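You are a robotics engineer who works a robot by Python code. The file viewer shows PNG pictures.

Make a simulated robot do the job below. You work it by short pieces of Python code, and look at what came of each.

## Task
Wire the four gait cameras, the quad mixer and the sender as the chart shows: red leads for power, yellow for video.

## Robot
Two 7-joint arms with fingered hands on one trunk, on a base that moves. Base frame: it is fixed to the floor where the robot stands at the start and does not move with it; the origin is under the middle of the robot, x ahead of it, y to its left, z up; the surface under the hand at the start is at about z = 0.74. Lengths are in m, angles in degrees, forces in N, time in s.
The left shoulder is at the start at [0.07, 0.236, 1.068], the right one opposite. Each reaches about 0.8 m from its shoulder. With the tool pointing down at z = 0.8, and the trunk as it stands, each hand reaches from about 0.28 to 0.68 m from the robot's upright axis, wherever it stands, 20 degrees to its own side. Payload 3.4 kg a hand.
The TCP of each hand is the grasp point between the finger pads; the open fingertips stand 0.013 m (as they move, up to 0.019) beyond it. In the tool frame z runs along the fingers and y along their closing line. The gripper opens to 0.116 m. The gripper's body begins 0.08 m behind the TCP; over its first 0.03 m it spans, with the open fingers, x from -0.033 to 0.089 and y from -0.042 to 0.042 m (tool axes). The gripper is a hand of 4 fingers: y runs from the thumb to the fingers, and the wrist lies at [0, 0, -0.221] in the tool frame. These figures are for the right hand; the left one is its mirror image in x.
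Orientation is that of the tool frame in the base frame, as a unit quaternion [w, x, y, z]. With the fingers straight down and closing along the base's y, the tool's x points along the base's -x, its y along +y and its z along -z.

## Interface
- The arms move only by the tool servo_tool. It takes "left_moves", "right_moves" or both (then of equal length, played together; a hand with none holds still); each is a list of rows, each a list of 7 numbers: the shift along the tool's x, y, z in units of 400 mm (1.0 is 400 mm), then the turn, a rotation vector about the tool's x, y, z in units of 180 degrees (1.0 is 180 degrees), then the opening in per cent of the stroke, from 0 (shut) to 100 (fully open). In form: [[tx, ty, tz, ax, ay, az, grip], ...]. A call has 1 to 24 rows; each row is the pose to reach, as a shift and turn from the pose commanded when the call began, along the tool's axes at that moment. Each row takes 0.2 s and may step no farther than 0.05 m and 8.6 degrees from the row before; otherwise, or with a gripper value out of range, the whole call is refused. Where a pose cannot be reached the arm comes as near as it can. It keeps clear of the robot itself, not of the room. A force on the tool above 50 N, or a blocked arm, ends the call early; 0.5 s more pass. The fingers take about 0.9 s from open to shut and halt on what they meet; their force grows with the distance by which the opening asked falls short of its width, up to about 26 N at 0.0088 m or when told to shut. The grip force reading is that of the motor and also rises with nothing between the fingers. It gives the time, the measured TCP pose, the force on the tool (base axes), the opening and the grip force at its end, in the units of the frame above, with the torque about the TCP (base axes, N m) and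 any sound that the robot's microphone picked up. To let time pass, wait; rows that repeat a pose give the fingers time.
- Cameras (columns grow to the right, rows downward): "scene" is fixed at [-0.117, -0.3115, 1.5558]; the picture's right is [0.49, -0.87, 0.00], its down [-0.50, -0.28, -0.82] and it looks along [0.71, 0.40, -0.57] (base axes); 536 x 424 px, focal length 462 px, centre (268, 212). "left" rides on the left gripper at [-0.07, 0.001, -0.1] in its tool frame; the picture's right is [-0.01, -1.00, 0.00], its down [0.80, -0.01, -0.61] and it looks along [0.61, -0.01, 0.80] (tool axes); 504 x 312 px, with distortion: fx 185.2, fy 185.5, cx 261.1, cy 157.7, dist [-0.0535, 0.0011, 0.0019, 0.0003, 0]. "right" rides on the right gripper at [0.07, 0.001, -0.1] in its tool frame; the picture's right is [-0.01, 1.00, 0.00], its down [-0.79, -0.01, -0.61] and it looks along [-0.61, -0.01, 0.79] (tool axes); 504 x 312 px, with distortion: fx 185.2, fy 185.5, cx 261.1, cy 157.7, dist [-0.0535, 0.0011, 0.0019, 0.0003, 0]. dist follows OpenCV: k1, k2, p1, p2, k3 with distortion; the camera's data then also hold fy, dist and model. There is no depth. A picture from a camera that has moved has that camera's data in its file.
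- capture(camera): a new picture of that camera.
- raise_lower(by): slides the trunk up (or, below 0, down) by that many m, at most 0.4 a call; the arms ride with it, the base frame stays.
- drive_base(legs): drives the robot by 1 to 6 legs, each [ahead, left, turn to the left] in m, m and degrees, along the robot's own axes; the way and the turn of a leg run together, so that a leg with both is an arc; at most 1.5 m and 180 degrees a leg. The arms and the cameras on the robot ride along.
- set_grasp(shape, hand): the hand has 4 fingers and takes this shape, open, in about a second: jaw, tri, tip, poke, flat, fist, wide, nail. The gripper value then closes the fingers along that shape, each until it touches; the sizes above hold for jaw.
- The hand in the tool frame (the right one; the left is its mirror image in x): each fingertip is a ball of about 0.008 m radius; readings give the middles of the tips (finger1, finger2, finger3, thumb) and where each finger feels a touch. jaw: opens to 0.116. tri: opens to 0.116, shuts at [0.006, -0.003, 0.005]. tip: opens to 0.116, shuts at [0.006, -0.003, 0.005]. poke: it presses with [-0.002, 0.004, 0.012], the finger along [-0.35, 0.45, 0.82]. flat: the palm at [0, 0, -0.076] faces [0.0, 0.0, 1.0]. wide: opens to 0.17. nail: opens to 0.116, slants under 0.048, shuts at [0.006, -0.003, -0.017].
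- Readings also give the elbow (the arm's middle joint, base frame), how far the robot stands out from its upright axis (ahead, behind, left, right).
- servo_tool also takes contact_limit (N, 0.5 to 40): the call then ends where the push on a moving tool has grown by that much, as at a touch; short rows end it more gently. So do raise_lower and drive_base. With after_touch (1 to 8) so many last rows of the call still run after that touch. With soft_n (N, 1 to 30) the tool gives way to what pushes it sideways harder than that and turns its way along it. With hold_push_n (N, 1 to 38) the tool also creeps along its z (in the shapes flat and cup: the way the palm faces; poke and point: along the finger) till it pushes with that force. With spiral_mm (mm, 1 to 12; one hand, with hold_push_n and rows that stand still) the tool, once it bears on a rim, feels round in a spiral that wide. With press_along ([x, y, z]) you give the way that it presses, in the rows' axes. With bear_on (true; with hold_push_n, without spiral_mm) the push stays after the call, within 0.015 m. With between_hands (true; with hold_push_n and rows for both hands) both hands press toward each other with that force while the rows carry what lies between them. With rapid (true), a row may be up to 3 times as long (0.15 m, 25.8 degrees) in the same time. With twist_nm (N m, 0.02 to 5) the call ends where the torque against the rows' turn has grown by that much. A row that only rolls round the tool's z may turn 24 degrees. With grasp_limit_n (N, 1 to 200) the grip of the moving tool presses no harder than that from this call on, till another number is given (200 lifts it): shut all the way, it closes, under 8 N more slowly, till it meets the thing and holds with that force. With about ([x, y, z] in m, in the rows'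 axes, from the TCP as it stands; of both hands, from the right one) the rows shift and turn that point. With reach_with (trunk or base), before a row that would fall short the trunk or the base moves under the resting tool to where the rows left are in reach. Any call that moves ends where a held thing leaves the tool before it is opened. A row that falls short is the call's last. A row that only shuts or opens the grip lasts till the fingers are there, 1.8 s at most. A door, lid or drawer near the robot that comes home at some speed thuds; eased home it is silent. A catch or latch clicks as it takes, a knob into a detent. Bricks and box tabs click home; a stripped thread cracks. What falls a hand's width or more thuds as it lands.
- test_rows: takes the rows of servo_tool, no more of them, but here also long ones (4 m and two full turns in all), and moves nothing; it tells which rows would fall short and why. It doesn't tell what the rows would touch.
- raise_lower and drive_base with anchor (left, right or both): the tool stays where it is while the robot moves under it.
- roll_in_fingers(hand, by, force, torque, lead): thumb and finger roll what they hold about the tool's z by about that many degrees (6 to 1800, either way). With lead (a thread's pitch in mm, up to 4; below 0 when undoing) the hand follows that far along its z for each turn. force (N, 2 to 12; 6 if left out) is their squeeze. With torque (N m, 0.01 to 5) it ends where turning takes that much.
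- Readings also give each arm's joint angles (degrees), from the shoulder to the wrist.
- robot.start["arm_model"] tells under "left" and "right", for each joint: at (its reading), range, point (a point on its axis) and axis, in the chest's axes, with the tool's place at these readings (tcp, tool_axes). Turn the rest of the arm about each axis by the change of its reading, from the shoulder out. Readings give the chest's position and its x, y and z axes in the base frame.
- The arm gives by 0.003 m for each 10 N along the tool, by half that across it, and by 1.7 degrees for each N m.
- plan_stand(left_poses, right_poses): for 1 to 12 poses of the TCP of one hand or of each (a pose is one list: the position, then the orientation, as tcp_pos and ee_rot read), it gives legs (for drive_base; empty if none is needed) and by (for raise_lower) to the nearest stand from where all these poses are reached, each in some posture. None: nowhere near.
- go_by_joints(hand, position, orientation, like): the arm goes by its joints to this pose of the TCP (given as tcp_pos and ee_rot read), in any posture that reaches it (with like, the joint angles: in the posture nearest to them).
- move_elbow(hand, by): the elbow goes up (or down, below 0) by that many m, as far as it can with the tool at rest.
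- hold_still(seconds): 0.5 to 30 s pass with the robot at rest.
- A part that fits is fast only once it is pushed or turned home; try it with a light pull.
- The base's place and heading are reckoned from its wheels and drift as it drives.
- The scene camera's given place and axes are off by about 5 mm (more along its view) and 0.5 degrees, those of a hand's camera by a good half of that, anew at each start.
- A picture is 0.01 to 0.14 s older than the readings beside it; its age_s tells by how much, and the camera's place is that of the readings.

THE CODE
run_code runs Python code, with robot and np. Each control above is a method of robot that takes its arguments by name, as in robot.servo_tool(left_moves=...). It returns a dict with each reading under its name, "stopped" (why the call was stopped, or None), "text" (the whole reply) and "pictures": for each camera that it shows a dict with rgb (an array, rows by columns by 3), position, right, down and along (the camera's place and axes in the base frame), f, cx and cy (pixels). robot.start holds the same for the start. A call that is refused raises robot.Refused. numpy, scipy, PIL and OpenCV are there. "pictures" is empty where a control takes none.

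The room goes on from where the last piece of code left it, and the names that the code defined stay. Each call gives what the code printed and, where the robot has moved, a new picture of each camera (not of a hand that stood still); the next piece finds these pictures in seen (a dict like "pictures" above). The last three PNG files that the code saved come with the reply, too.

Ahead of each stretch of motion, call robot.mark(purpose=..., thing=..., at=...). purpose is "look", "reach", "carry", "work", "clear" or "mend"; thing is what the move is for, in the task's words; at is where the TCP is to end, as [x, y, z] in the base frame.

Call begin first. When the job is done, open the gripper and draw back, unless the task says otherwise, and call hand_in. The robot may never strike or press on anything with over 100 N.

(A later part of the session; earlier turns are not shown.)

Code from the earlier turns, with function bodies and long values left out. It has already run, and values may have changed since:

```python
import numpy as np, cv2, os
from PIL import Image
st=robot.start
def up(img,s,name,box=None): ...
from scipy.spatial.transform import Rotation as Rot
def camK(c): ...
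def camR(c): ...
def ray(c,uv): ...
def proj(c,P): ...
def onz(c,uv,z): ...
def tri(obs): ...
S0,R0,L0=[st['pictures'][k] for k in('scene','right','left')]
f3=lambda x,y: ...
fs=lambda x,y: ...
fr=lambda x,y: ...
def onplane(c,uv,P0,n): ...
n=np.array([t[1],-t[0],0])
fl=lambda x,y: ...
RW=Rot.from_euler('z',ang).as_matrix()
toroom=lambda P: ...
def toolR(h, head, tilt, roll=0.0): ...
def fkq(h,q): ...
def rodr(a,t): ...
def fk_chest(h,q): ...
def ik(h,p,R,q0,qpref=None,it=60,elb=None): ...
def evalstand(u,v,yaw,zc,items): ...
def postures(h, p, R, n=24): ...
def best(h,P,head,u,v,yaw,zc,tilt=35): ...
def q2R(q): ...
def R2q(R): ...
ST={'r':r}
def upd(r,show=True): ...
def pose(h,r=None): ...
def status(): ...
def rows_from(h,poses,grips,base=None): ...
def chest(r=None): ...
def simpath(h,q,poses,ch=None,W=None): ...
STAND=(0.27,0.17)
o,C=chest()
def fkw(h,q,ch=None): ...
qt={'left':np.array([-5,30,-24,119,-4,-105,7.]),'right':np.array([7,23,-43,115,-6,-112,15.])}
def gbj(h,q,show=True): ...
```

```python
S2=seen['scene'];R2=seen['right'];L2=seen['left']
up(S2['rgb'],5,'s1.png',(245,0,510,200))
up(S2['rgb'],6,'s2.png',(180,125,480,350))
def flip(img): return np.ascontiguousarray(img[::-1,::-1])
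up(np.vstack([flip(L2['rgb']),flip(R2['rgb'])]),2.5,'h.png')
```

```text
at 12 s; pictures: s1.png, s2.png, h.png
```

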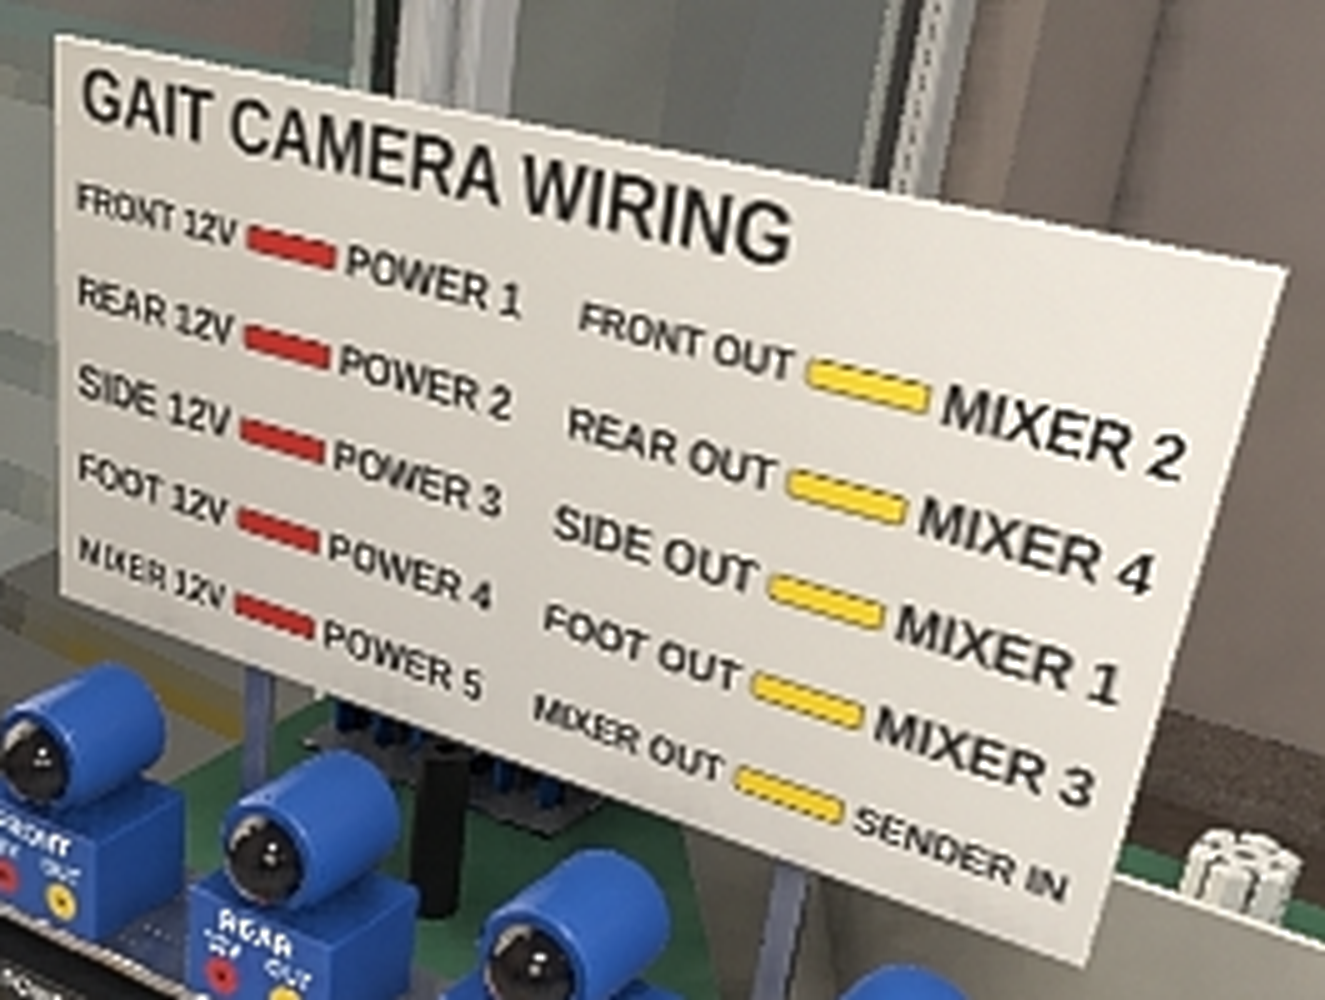

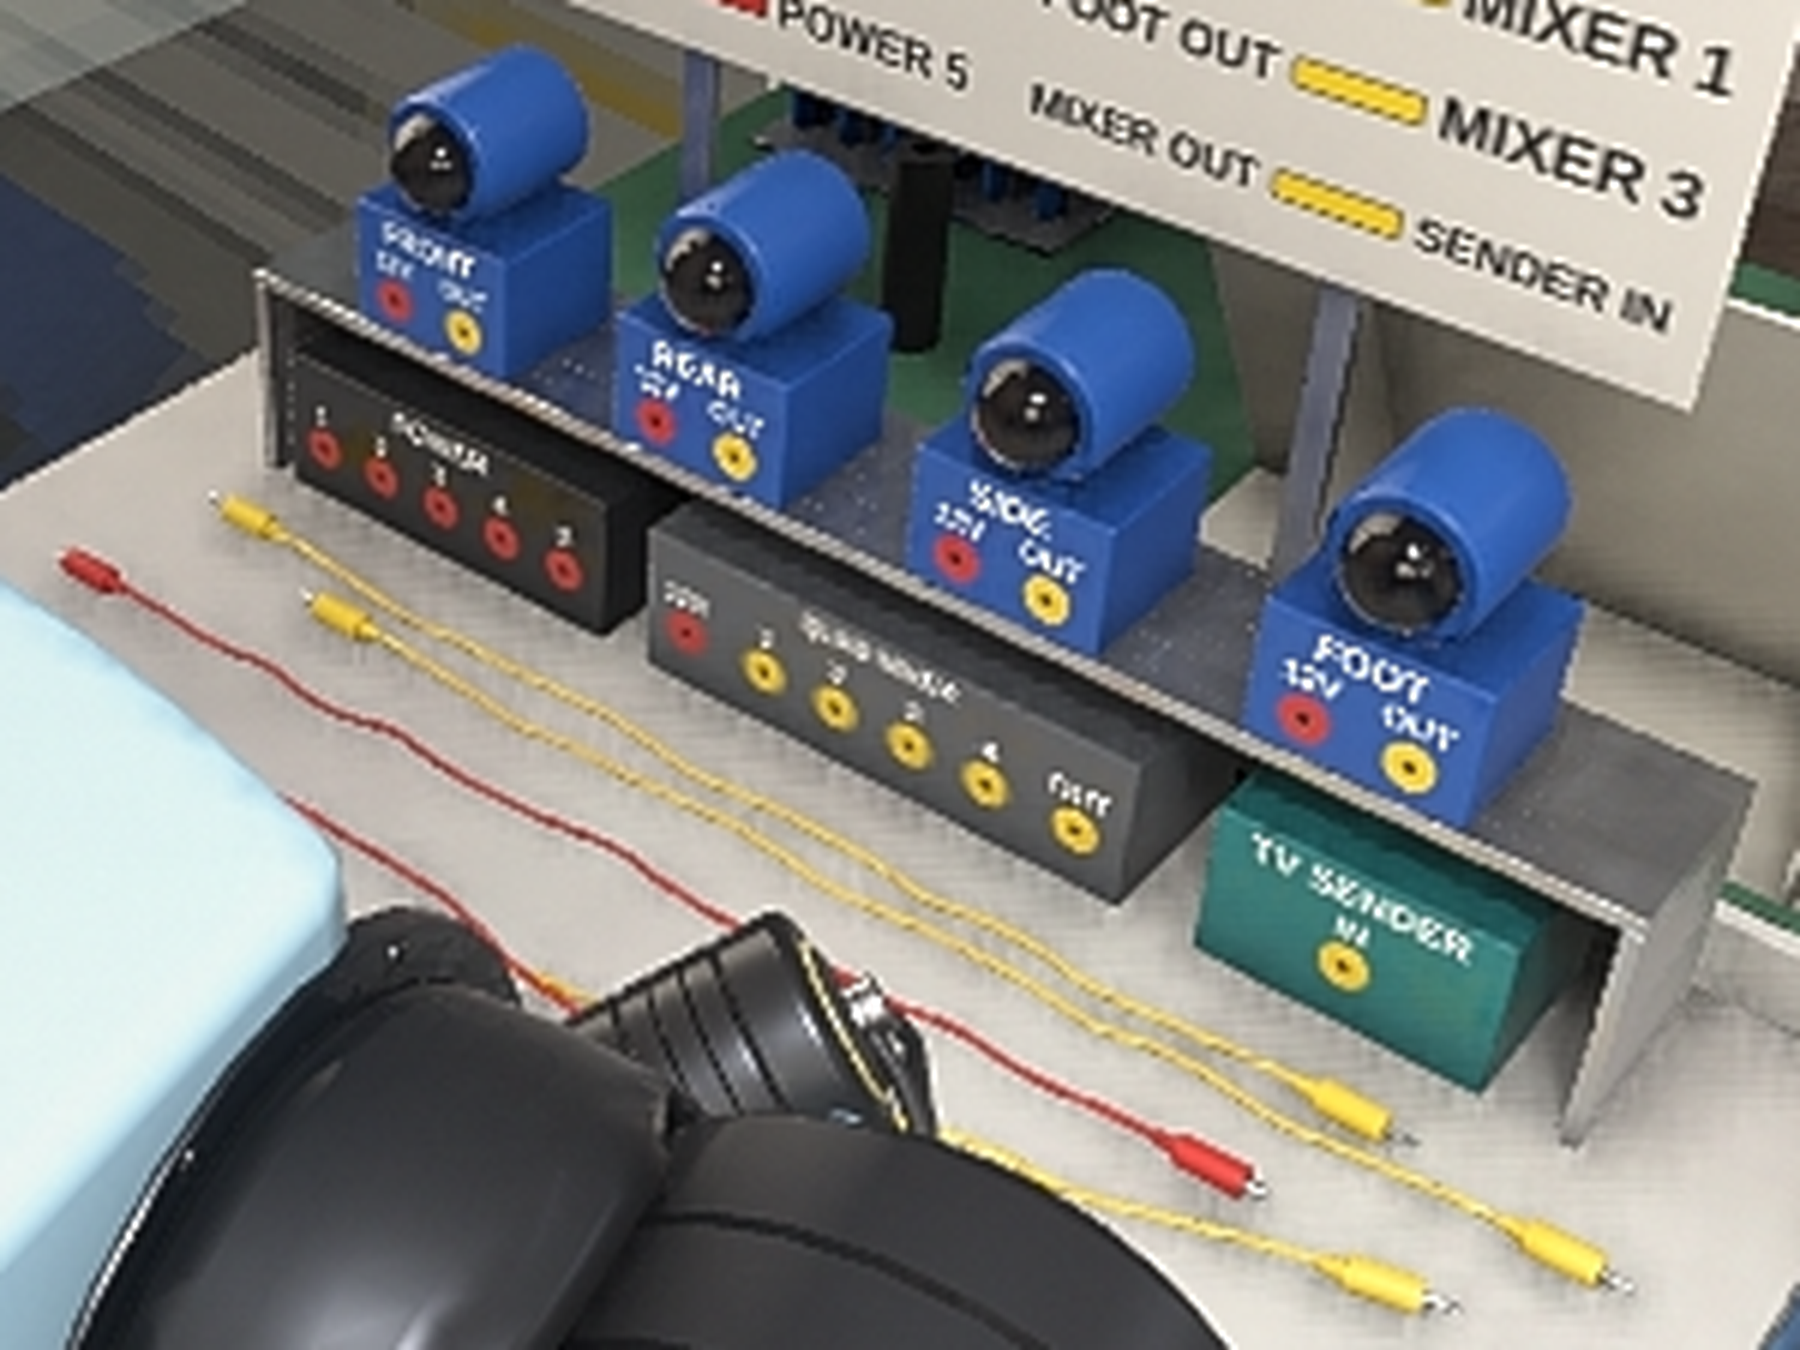

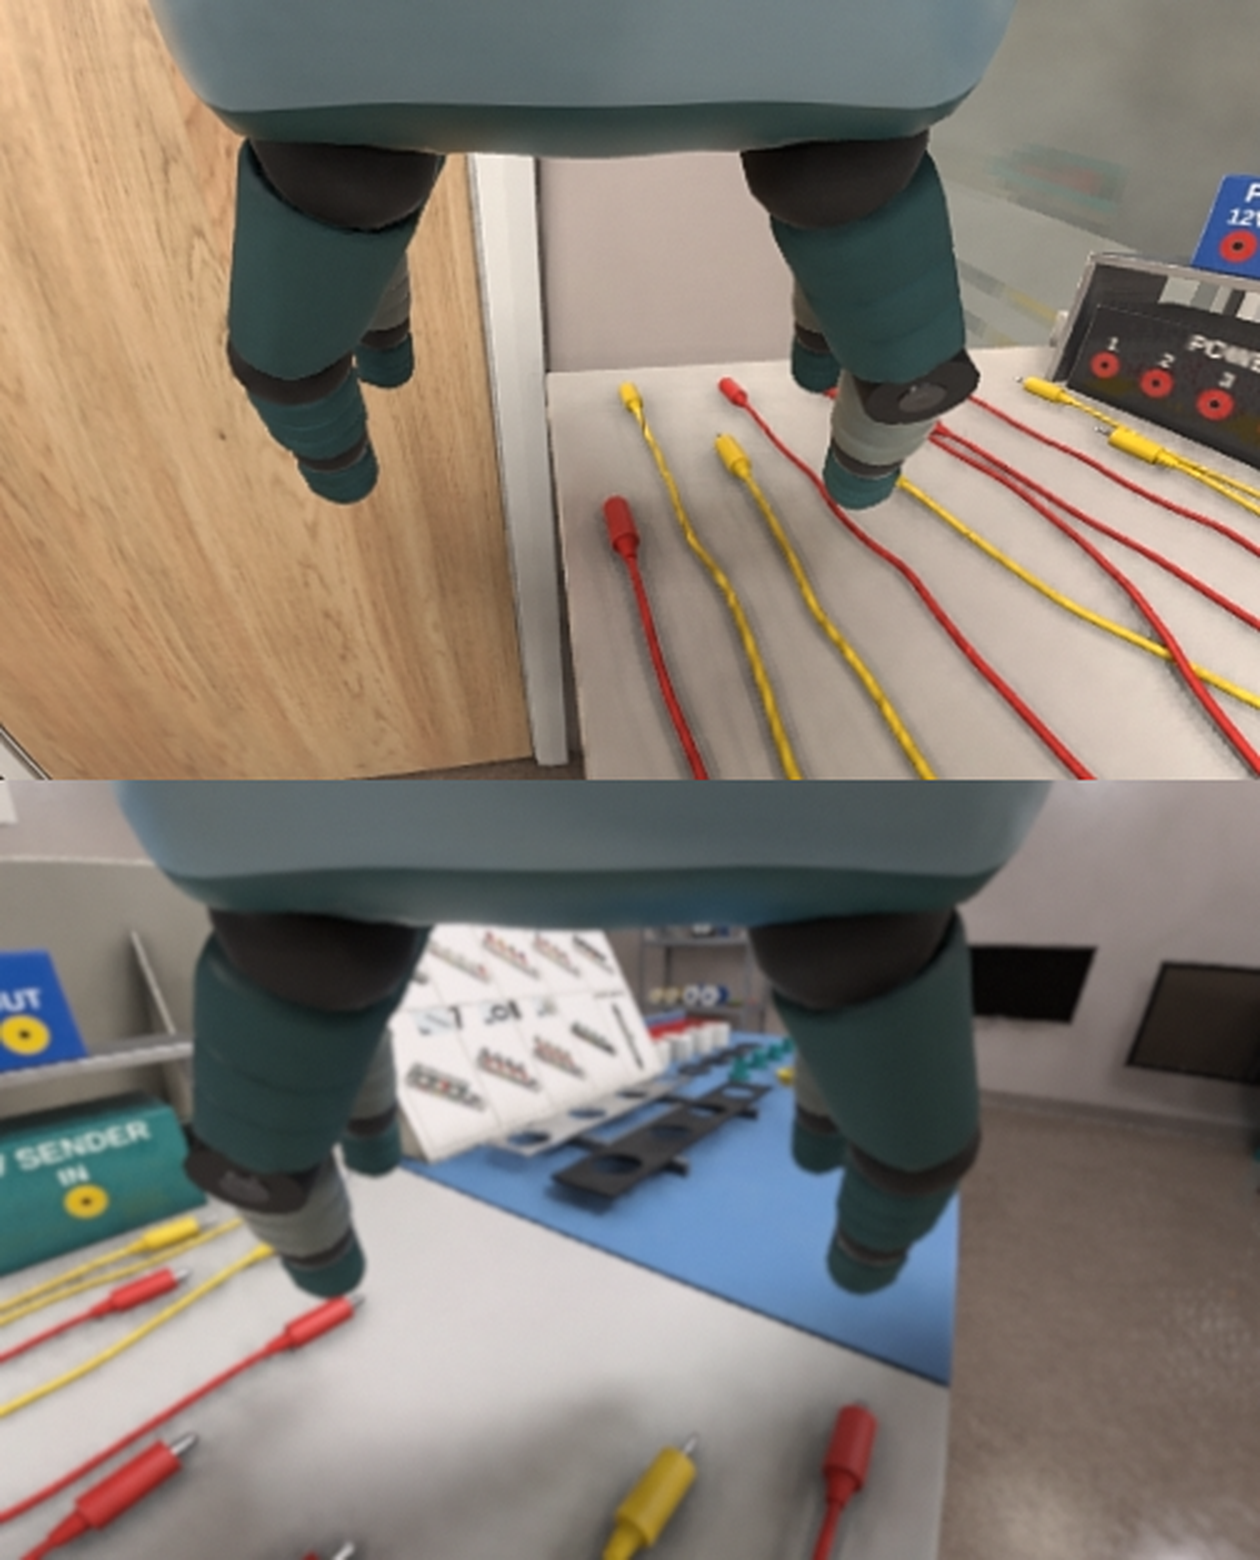

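```python
from scipy.optimize import least_squares
from scipy.special import erf
f6=lambda x,y:((x+.5)/6-.5+180,(y+.5)/6-.5+125)
JS={'P1':(323,448),'P2':(379,476),'P3':(440,506),'P4':(501,537),'P5':(563,569),'M12':(685,633),'M1':(763,671),'M2':(834,707),'M3':(909,745),'M4':(985,785),'MO':(1074,830),'SI':(1343,965),
'F12':(394,300),'FO':(463,331),'R12':(654,421),'RO':(735,455),'S12':(955,558),'SO':(1045,599),'T12':(1303,718),'TO':(1409,767)}
JC={k:('r' if k[0]=='P' or k.endswith('12') else 'y') for k in JS}
def chroma(img,col):
    im=img.astype(float);R_,G_,B_=im[...,0],im[...,1],im[...,2]
    return (R_-(G_+B_)/2) if col=='r' else ((R_+G_)/2-B_)
def fitjack(c,P,nrm,col,rad=0.0108,mask=None,search=0.0):
    # ring fit on the panel plane; returns pixel of centre, quality
    e1=np.cross([0,0,1.],nrm);e2=np.array([0,0,1.]);H,W=c['rgb'].shape[:2]
    cir=proj(c,[P+(rad*1.45+search)*(np.cos(a)*e1+np.sin(a)*e2) for a in np.linspace(0,6.28,16)])
    x0,y0=np.maximum(np.floor(cir.min(0)).astype(int),0);x1,y1=np.minimum(np.ceil(cir.max(0)).astype(int),[W-1,H-1])
    if x1-x0<4 or y1-y0<3: return None
    X,Y=np.meshgrid(np.arange(x0,x1+1),np.arange(y0,y1+1));uv=np.c_[X.ravel(),Y.ravel()].astype(float)
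    v=ray(c,uv);Q=c['position']+v*(((P-c['position'])@nrm)/(v@nrm))[:,None]-P;a,b=Q@e1,Q@e2
    val=chroma(c['rgb'],col)[Y.ravel(),X.ravel()];ok=np.ones(len(a),bool) if mask is None else ~mask[Y.ravel(),X.ravel()]
    pxs=np.linalg.norm(P-c['position'])/c['f']
    def model(x,sel):
        r_=np.hypot(a[sel]-x[0],b[sel]-x[1]);s=abs(x[2])*1.414
        return x[3]+x[4]*(0.5-0.5*erf((r_-x[5])/s))-x[6]*(0.5-0.5*erf((r_-0.0028)/s))
    c0=np.zeros(2)
    if search>0:
        bs=-1e9
        for da in np.arange(-search,search+1e-6,0.002):
            for db in np.arange(-search,search+1e-6,0.002):
                r_=np.hypot(a-da,b-db);i_=ok&(r_<rad*.9);o_=ok&(r_>rad*1.1)&(r_<rad*1.45)
                if i_.sum()>3 and o_.sum()>3:
                    sc=val[i_].mean()-val[o_].mean()
                    if sc>bs:bs=sc;c0=np.array([da,db])
    for _ in range(2):
        sel=ok&(np.hypot(a-c0[0],b-c0[1])<rad*1.45)
        if sel.sum()<14:return None
        lo,hi=np.percentile(val[sel],[10,90])
        s=least_squares(lambda x:np.r_[model(x,sel)-val[sel],(x[5]-rad)*8000],[c0[0],c0[1],pxs*.7,lo,hi-lo,rad,hi-lo],x_scale=[.001,.001,.001,10,10,.001,10],loss='soft_l1',f_scale=8);c0=s.x[:2]
    x=s.x;return dict(uv=proj(c,P+x[0]*e1+x[1]*e2),d=x[:2],amp=x[4],rad=x[5],rms=np.sqrt(np.mean(s.fun**2)),hole=x[6],n=int(sel.sum()))
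A0=onz(S0,fs(135,590),.74);nn=RW[:,0]
JP={k:onplane(S2,f6(*p),A0,n) for k,p in JS.items()}
OBS=[]
for k in JS:
    f=fitjack(S2,JP[k],n,JC[k]);print(k,toroom(onplane(S2,f['uv'],A0,n)),f['d'],round(f['rad'],4),round(f['rms'],1))
    OBS.append(dict(cam='scene',c=S2,k=k,uv=f['uv'],sig=0.2,stand=0))
fh=lambda x,y:(503-((x+.5)/2.5-.5),311-(((y%780)+.5)/2.5-.5))
for cam,c,k,uv in [('left',L2,'P1',fh(1104,364)),('left',L2,'P2',fh(1156,383)),('left',L2,'P3',fh(1214,404)),('left',L2,'F12',fh(1238,246)),('right',R2,'SI',fh(86,1201)),('right',R2,'TO',fh(24,1035)),
   ('right',R0,'SI',fr(360,324)),('right',R0,'MO',fr(618,358)),('right',R0,'M4',fr(708,370)),('right',R0,'M3',fr(785,381)),('right',R0,'M2',fr(862,391)),('right',R0,'TO',fr(329,510)),('right',R0,'T12',fr(439,522)),('right',R0,'SO',fr(720,553)),('right',R0,'S12',fr(820,564)),('right',R0,'F12',fr(1456,624))]:
    f=fitjack(c,onplane(c,uv,A0,n),n,JC[k]);print(cam,k,toroom(onplane(c,f['uv'],A0,n)),f['d'],round(f['rad'],4),round(f['rms'],1))
    OBS.append(dict(cam=cam,c=c,k=k,uv=f['uv'],sig=0.25,stand=0))
```

```text
P1 [0.7819 0.5311 0.7675] [-0.0016  0.0006] 0.0108 6.0
P2 [0.7816 0.4917 0.7685] [-0.001   0.0013] 0.0108 3.2
P3 [0.7812 0.4502 0.768 ] [-0.0003 -0.    ] 0.0108 4.2
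P4 [0.7809 0.4098 0.7678] [ 0.0002 -0.0002] 0.0107 4.4
P5 [0.7805 0.3691 0.7682] [-0.0003  0.0004] 0.0107 5.7
M12 [0.7799 0.2933 0.7681] [-0.0006  0.0013] 0.0108 4.6
M1 [0.7795 0.2476 0.7684] [-0.0004  0.0005] 0.0103 6.4
M2 [0.7791 0.2073 0.7683] [-0.0004  0.0004] 0.0103 5.6
M3 [0.7788 0.1668 0.7683] [0.0001 0.0002] 0.0101 6.9
M4 [0.7784 0.1265 0.7684] [0.0002 0.0009] 0.0098 5.3
MO [0.778  0.0809 0.7681] [-0.0002  0.0005] 0.0093 5.6
SI [ 0.7769 -0.0452  0.7685] [ 0.     -0.0003] 0.01 7.4
F12 [0.7815 0.4776 0.8765] [-0.0004  0.0002] 0.0105 7.1
FO [0.7811 0.4328 0.8765] [-0.     -0.0002] 0.0093 8.8
R12 [0.7801 0.3153 0.8766] [-0.0009  0.0009] 0.0104 9.5
RO [0.7797 0.2706 0.8768] [ 0.0005 -0.0007] 0.0102 10.2
S12 [0.7786 0.1531 0.877 ] [-0.0004  0.0004] 0.0105 8.7
SO [0.7782 0.1087 0.8769] [-0.0005  0.0001] 0.0098 10.8
T12 [ 0.7772 -0.0083  0.8768] [-0.0001 -0.    ] 0.0105 9.0
TO [ 0.7768 -0.0527  0.8768] [0.0001 0.    ] 0.0099 9.8
left P1 [0.7821 0.55   0.764 ] [-0.0006 -0.0006] 0.0109 4.4
left P2 [0.7817 0.5084 0.7646] [0.0003 0.0003] 0.0109 4.2
left P3 [0.7814 0.4666 0.7649] [-0.0002  0.0001] 0.0108 4.0
left F12 [0.7816 0.4948 0.8766] [0.0001 0.0001] 0.0109 5.8
right SI [ 0.777  -0.0283  0.7673] [-0.0001  0.0001] 0.0105 6.6
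right TO [ 0.777  -0.0351  0.8777] [-0.      0.0004] 0.0106 10.0
right SI [ 0.777  -0.029   0.7561] [ 0.     -0.0001] 0.0108 4.8
right MO [0.7782 0.1014 0.7534] [0.0003 0.0001] 0.0108 3.3
right M4 [0.7786 0.149  0.7527] [0.0002 0.0003] 0.0108 3.5
right M3 [0.779  0.1911 0.7518] [ 0.0005 -0.0005] 0.0108 4.6
right M2 [0.7793 0.2335 0.7508] [-0.0002 -0.0005] 0.0108 4.9
right TO [ 0.777  -0.0358  0.8681] [ 0.0002 -0.0005] 0.0105 6.7
right T12 [0.7774 0.0095 0.8674] [ 0.0004 -0.0002] 0.0107 4.7
right SO [0.7784 0.1309 0.8658] [0.0002 0.0001] 0.0106 5.9
right S12 [0.7788 0.177  0.8651] [ 0.0003 -0.0001] 0.0108 5.9
right F12 [0.7819 0.5219 0.8599] [-0.0009  0.0008] 0.0108 10.4
at 12 s; pictures: none, as the robot has not moved
```

```python
JK=list(JS);UP={k:k[0] in 'FRT' or k in('S12','SO') for k in JK}
JV0={k:toroom(onplane(S2,[o_['uv'] for o_ in OBS if o_['k']==k][0],A0,n))[1] for k in JK}
NOM={'P1':.0,'P2':-.04,'P3':-.08,'P4':-.12,'P5':-.16}
CAL={'scene':np.zeros(6),'left':np.zeros(6),'right':np.zeros(6),'rack':np.array([.767,0.,0.,.769,.876]),'jv':np.array([JV0[k]+.008 for k in JK]),'stand':{}, 'pts':{}}
CUR={'stand':0}
def corr(c,cam,cal=None,extra=None,stand=0):
    # camera with mount correction; result is in the frame of stand 0 if stand>0
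    cal=cal or CAL;x=cal[cam].copy()
    if extra is not None:x=x+extra
    R=camR(c);p=np.array(c['position'])+R@x[:3];R=R@rv(x[3:])
    if stand and cam!='scene':
        Rs,ts=standT(stand,cal);p=Rs@p+ts;R=Rs@R
    d=dict(c);d.update(position=p,right=R[:,0],down=R[:,1],along=R[:,2]);return d
def rv(w):
    t=np.linalg.norm(w);return np.eye(3) if t<1e-12 else rodr(w/t,t)
def standT(s,cal=None):
    if s==0:return np.eye(3),np.zeros(3)
    x=(cal or CAL)['stand'][s];Rs=rv(np.array([0,0,x[2]]));c0=np.array([.78,.1,0]);return Rs,c0-Rs@c0+np.array([x[0],x[1],0])
def jack0(k,cal=None):
    cal=cal or CAL;u0,yaw,du,zl,zu=cal['rack'];v=cal['jv'][JK.index(k)]
    return RW@np.array([u0-(v-.25)*yaw+(du if UP[k] else 0),v,zu if UP[k] else zl])
def jack(k):
    Rs,ts=standT(CUR['stand']);return Rs.T@(jack0(k)-ts)
def normal():
    Rs,ts=standT(CUR['stand']);return Rs.T@RW@np.array([np.cos(CAL['rack'][1]),np.sin(CAL['rack'][1]),0])
def fproj(c,P):
    R=np.array([c['right'],c['down'],c['along']]).T;q=(np.atleast_2d(P)-c['position'])@R;x=q[:,0]/q[:,2];y=q[:,1]/q[:,2]
    k1,k2,p1,p2,k3=c.get('dist',np.zeros(5));r2=x*x+y*y;f=1+k1*r2+k2*r2*r2
    xd=x*f+2*p1*x*y+p2*(r2+2*x*x);yd=y*f+p1*(r2+2*y*y)+2*p2*x*y
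    return np.c_[c['f']*xd+c['cx'],c.get('fy',c['f'])*yd+c['cy']]
def ba(verbose=True):
    pics={};
    for o_ in OBS: pics.setdefault(id(o_['c']),[]).append(o_)
    pl=list(pics.values());stands=sorted(CAL['stand']);pts=sorted(CAL['pts'])
    x0=np.r_[CAL['scene'],CAL['left'],CAL['right'],CAL['rack'],CAL['jv'],np.ravel([CAL['stand'][s] for s in stands]),np.ravel([CAL['pts'][k] for k in pts])]
    def un(x):
        c={'scene':x[:6],'left':x[6:12],'right':x[12:18],'rack':x[18:23],'jv':x[23:43]};i=43
        c['stand']={s:x[i+3*j:i+3*j+3] for j,s in enumerate(stands)};i+=3*len(stands)
        c['pts']={s:x[i+3*j:i+3*j+3] for j,s in enumerate(pts)};return c
    def raw(cal,ol,extra=None):
        cc=corr(ol[0]['c'],ol[0]['cam'],cal,extra,ol[0]['stand'])
        return (fproj(cc,np.array([jack0(o_['k'],cal) if o_['k'] in JS else cal['pts'][o_['k']] for o_ in ol]))-np.array([o_['uv'] for o_ in ol])).ravel()
    Ws=[];sg=np.r_[[.0003]*3,[.0012]*3]
    for ol in pl:
        Cv=np.diag(np.repeat([o_['sig']**2 for o_ in ol],2))
        if ol[0]['cam']!='scene':
            b=raw(CAL,ol);Jp=np.array([raw(CAL,ol,np.eye(6)[i]*sg[i])-b for i in range(6)]).T;Cv=Cv+Jp@Jp.T
        Ws.append(np.linalg.inv(np.linalg.cholesky(Cv)))
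    def res(x):
        cal=un(x);r_=[W@raw(cal,ol) for W,ol in zip(Ws,pl)]
        r_+=[cal['scene']/np.r_[.005,.005,.008,[.009]*3],cal['left']/np.r_[.003,.003,.004,[.005]*3],cal['right']/np.r_[.003,.003,.004,[.005]*3],[cal['rack'][2]/.002]]
        r_+=[cal['stand'][s]/np.array([.03,.03,.05]) for s in stands]
        return np.concatenate(r_)
    s=least_squares(res,x0,x_scale=.001,loss='soft_l1',f_scale=2.);cal=un(s.x);CAL.update(cal)
    if verbose:
        sd=un(np.sqrt(np.diag(np.linalg.inv(s.jac.T@s.jac))))
        for k in('scene','left','right','rack','jv','stand'):print(k,cal[k],'+-',sd[k] if k!='jv' else sd[k].mean())
        print('rms',np.sqrt(np.mean(s.fun**2)))
        for ol in pl[-8:]:print('  ',ol[0]['cam'],{o_['k']:tuple(np.round(e,1)) for o_,e in zip(ol,raw(cal,ol).reshape(-1,2).tolist()) if np.abs(e).max()>.7},len(ol),'rms %.2f'%np.sqrt(np.mean(raw(cal,ol)**2)))
def blob(c,uv,col,r=8):
    ch=chroma(c['rgb'],col);x,y=int(round(uv[0])),int(round(uv[1]));m=ch>0.6*ch[y-1:y+2,x-1:x+2].max()
    dt=cv2.distanceTransform(m.astype(np.uint8),cv2.DIST_L2,5);Y,X=np.mgrid[:ch.shape[0],:ch.shape[1]];near=np.hypot(X-uv[0],Y-uv[1])<r
    w=np.clip(dt-0.5*dt[near].max(),0,None)*near;return np.array([(w*X).sum(),(w*Y).sum()])/w.sum()
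PL={'L1l':('r',[(S0,'scene',f3(400,897)),(L0,'left',f3(632,186)),(L2,'left',fh(620,519))]),
'L2l':('y',[(S0,'scene',f3(334,794)),(L0,'left',f3(402,85)),(L2,'left',fh(630,393))]),
'L3l':('y',[(S0,'scene',f3(443,816)),(L0,'left',f3(549,25)),(L2,'left',fh(731,452))]),
'L1r':('r',[(L0,'left',f3(1365,355)),(R2,'right',fh(851,1441))]),
'L3r':('y',[(L0,'left',f3(1362,286)),(R2,'right',fh(657,1487))]),
'L2r':('y',[(L0,'left',f3(1250,281)),(S0,'scene',f3(883,1218))]),
'L4r':('r',[(L0,'left',f3(1331,163)),(S0,'scene',f3(967,1130)),(R0,'right',f3(840,131))]),
'L5r':('r',[(L0,'left',f3(1388,25)),(S0,'scene',f3(1012,1042)),(R0,'right',f3(840,261)),(R2,'right',fh(128,1483))]),
'L6r':('r',[(S0,'scene',f3(1135,1082)),(R0,'right',f3(719,279)),(R2,'right',fh(319,1322))]),
'L8r':('r',[(S0,'scene',f3(1145,957)),(R0,'right',f3(765,411)),(R2,'right',fh(143,1288))]),
'L10r':('y',[(S0,'scene',f3(1214,928)),(R0,'right',f3(725,463)),(R2,'right',fh(170,1233))]),
'L9l':('y',[(S0,'scene',f3(710,683)),(L2,'left',fh(1136,445))]),
'L10l':('y',[(S0,'scene',f3(663,632)),(L2,'left',fh(1044,389))])}
for k,(col,ol) in PL.items():
    CAL['pts'][k]=onz(ol[0][0],ol[0][2],.747)
    for c,cam,uv in ol: OBS.append(dict(cam=cam,c=c,k=k,uv=blob(c,uv,col,12),sig=0.7,stand=0))
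ba()
for k in CAL['pts']:print(k,toroom(CAL['pts'][k]))
```

```text
scene [-0.0051 -0.0029  0.0091 -0.0037 -0.0085 -0.0083] +- [0.0036 0.0035 0.0031 0.0031 0.0032 0.0027]
left [-0.0014 -0.0001 -0.0029 -0.0025  0.0002  0.0001] +- [0.0011 0.0019 0.0014 0.0036 0.0024 0.0027]
right [-0.0014  0.0015  0.001  -0.0018 -0.0026  0.001 ] +- [0.0016 0.0019 0.0013 0.0032 0.0029 0.0024]
rack [ 0.7645  0.0083 -0.0002  0.7719  0.8795] +- [0.0022 0.0033 0.0007 0.0021 0.0019]
jv [ 0.5351  0.4959  0.4559  0.4159  0.3761  0.3016  0.2567  0.2169  0.177   0.1374  0.0923 -0.0321  0.4825  0.4386  0.3232  0.2793  0.1638  0.1202  0.0047
 -0.0387] +- 0.0017694397175824419
stand {} +- {}
rms 0.3327930378096241
   scene {} 20 rms 0.06
   left {} 9 rms 0.14
   right {} 8 rms 0.20
   right {} 15 rms 0.18
   scene {} 11 rms 0.23
   left {} 8 rms 0.15
L10l [0.7155 0.5427 0.7487]
L10r [ 0.7235 -0.063   0.7469]
L1l [0.3241 0.4393 0.7461]
L1r [ 0.3317 -0.1745  0.7423]
L2l [0.3589 0.5867 0.7463]
L2r [ 0.3617 -0.0223  0.747 ]
L3l [0.4053 0.4918 0.747 ]
L3r [ 0.3822 -0.1202  0.7427]
L4r [ 0.4476 -0.0232  0.7484]
L5r [ 0.5274 -0.0059  0.7478]
L6r [ 0.5563 -0.0872  0.7479]
L8r [ 0.6611 -0.0361  0.7482]
L9l [0.6897 0.4535 0.7479]
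at 12 s; pictures: none, as the robot has not moved
```

```python
RW2=Rot.from_euler('z',-10.82,degrees=True).as_matrix()
def toroom(P):
    Rs,ts=standT(CUR['stand']);return (np.array(P)@Rs.T+ts)@RW2
def frm(P):
    Rs,ts=standT(CUR['stand']);return (np.array(P)@RW2.T-ts)@Rs
def Rroom():
    Rs,ts=standT(CUR['stand']);return Rs.T@RW2
def status():
    r=ST['r']
    print('t',r['time'],'stopped:',r['stopped'],'| base',r['robot x, y, heading'],'chest',r['chest position'],{k:v for k,v in r.items() if k not in st})
    for h in('left','right'):
        p,R=pose(h)
        print(' ',h,'uvz',toroom(p),'q',np.round(r[h+'_joint angles']).astype(int),'elb',np.round(toroom(r[h+'_elbow']),3),'F',np.round(np.array(r[h+'_contact_force'])@Rroom(),1),'open',r[h+'_opening'],'gf',r[h+'_grasp_force'])
def leg_to(u,v,yaw):
    x,y,hd=ST['r']['robot x, y, heading'];P=frm([u,v,0]);H=np.degrees(np.arctan2(Rroom()[1,0],Rroom()[0,0]))+yaw
    th=H-hd;d=Rot.from_euler('z',-(hd+th/2),degrees=True).apply([P[0]-x,P[1]-y,0]);t=np.radians(th)/2
    if abs(t)>1e-6:d*=t/np.sin(t)
    return [float(d[0]),float(d[1]),float(th)]
lg=leg_to(.27,.165,0);print(lg)
robot.mark(purpose="reach",thing="first yellow lead (drive up to the rack)",at=[float(x) for x in frm([.645,-.03,.85])])
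upd(robot.set_grasp(shape='tip',hand='left'),False)
r=upd(robot.drive_base(legs=[lg]));print(r['text'])
```

```text
[0.2848095862457601, 0.13756522173761987, -10.72]
t 16.2 stopped: None | base [0.3015, 0.111, -10.4] chest [0.3005, 0.1104, 1.2581] {}
  left uvz [0.6393 0.4746 0.847 ] q [  -6   30  -24  119   -4 -105    7] elb [0.34  0.527 1.015] F [ 1.5 -0.3 -0.4] open 0.1159 gf 0.0
  right uvz [ 0.6492 -0.0289  0.8515] q [   7   23  -43  115   -6 -112   15] elb [ 0.398 -0.16   1.004] F [ 0.3  0.1 -0.1] open 0.1159 gf 0.1
time: 16.2
left_tcp_pos: [0.717, 0.3462, 0.847]
left_ee_rot: [-0.123, 0.841, 0.48, 0.218]
left_contact_force: [1.4, -0.6, -0.4]
left_moment: [-0.02, 0.01, -0.01]
left_opening: 0.1159
left_grasp_force: 0.0
left_shape: tip
left_fingertips: [[-0.0185, 0.0662, 0.0057], [0.0183, 0.067, 0.005], [0.0186, -0.0659, 0.0046], [-0.0199, -0.0653, 0.0052]]
left_joint angles: [-5.5, 29.9, -23.7, 119.4, -4.3, -105.2, 6.8]
left_elbow: [0.4325, 0.4535, 1.015]
right_tcp_pos: [0.6322, -0.1502, 0.8515]
right_ee_rot: [0.196, 0.59, 0.77, -0.145]
right_contact_force: [0.3, 0.0, -0.1]
right_moment: [-0.01, -0.02, 0.0]
right_opening: 0.1159
right_grasp_force: 0.1
right_shape: tip
right_fingertips: [[0.0187, 0.0655, 0.0048], [-0.0194, 0.0656, 0.0047], [-0.0189, -0.0658, 0.0052], [0.0191, -0.0662, 0.0049]]
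right_joint angles: [6.6, 22.9, -43.0, 115.3, -6.4, -112.2, 15.0]
right_elbow: [0.3612, -0.2316, 1.0041]
trunk travel left (down, up): [-0.765, 0.175]
robot x, y, heading: [0.3015, 0.111, -10.4]
stands out: [0.455, 0.263, 0.434, 0.395]
chest position: [0.3005, 0.1104, 1.2581]
chest axes: [[0.9845, -0.1754, -0.0011], [0.1754, 0.9845, -0.0002], [0.0011, 0.0, 1.0]]
at 16 s; pictures: scene, right, left
```

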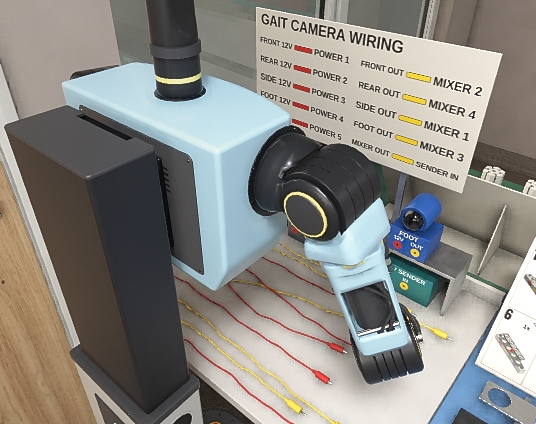

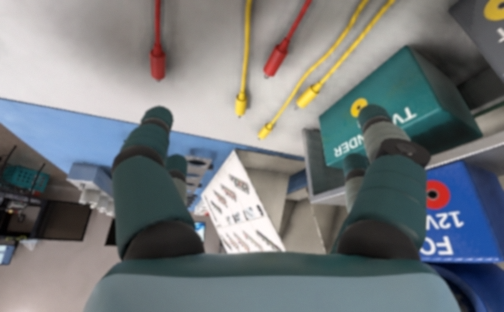

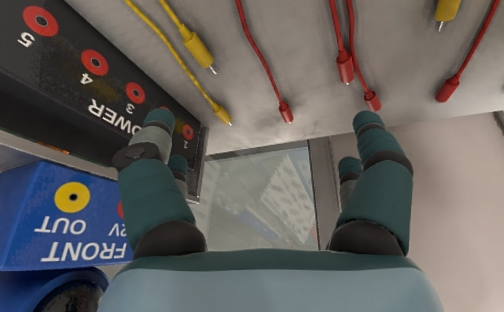

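```python
CAL['stand'][1]=np.zeros(3);CUR['stand']=1
def view(c,cam): return corr(c,cam)
def observe(cam,c,keys=None,search=0.004,add=True,maxrms=9,verbose=True,mask=None):
    cc=view(c,cam);out={}
    for k in keys or JK:
        P=jack(k);d=P-cc['position']
        if d@cc['along']<0.04 or (d@normal())/np.linalg.norm(d)<0.25:continue
        if np.hypot(d@cc['right'],d@cc['down'])/(d@cc['along'])>1.75:continue
        uv=proj(cc,P)
        if not(5<uv[0]<c['rgb'].shape[1]-5 and 5<uv[1]<c['rgb'].shape[0]-5):continue
        f=fitjack(cc,P,normal(),JC[k],search=search,mask=mask)
        if f is None:continue
        good=f['amp']>55 and f['rms']<maxrms*f['amp']/110 and abs(f['rad']-.0108)<.0009 and f['hole']>0.45*f['amp']
        if verbose and f['amp']>40:print('  ',cam,k,'d',np.round(f['d']*1000,1),'amp %.0f rms %.1f rad %.4f hole %.0f'%(f['amp'],f['rms'],f['rad'],f['hole']),'OK' if good else '')
        if good:
            out[k]=f
            if add:OBS.append(dict(cam=cam,c=c,k=k,uv=f['uv'],sig=0.25,stand=CUR['stand']))
    return out
L3,R3=seen['left'],seen['right']
observe('left',L3,search=.012);observe('right',R3,search=.012)
def overlay(c,cam,s=3,extra=(),box=None):
    cc=view(c,cam);im=cv2.resize(c['rgb'],None,fx=s,fy=s,interpolation=cv2.INTER_CUBIC)
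    def mk(P,col,txt=None):
        d=P-cc['position']
        if d@cc['along']<0.02 or np.hypot(d@cc['right'],d@cc['down'])/(d@cc['along'])>2:return
        x,y=(proj(cc,P)+.5)*s-.5;cv2.drawMarker(im,(int(round(x)),int(round(y))),col,cv2.MARKER_CROSS,9,1)
    for k in JK:mk(jack(k),(0,255,0))
    for P in extra:mk(np.array(P),(0,255,255))
    if box: im=im[box[1]*s:box[3]*s,box[0]*s:box[2]*s]
    return flip(im) if cam!='scene' else im
Image.fromarray(overlay(L3,'left',extra=CAL['pts'].values())).save('l.png');Image.fromarray(overlay(R3,'right',extra=CAL['pts'].values())).save('r.png')
```

```text
left P1 d [4.4 1.7] amp 72 rms 7.2 rad 0.0104 hole 69 
   left P3 d [5.4 1.9] amp 105 rms 5.9 rad 0.0103 hole 129 OK
   left P4 d [6.3 2. ] amp 110 rms 8.1 rad 0.0104 hole 145 OK
   left FO d [5.8 0.1] amp 218 rms 9.4 rad 0.0103 hole 148 OK
   right MO d [6.8 2.5] amp 127 rms 4.5 rad 0.0106 hole 118 OK
   right SI d [9.2 2.2] amp 195 rms 30.5 rad 0.0096 hole 101 
   right T12 d [ 9.3 -0. ] amp 219 rms 48.8 rad 0.0098 hole 176
at 16 s; pictures: l.png, r.png
```

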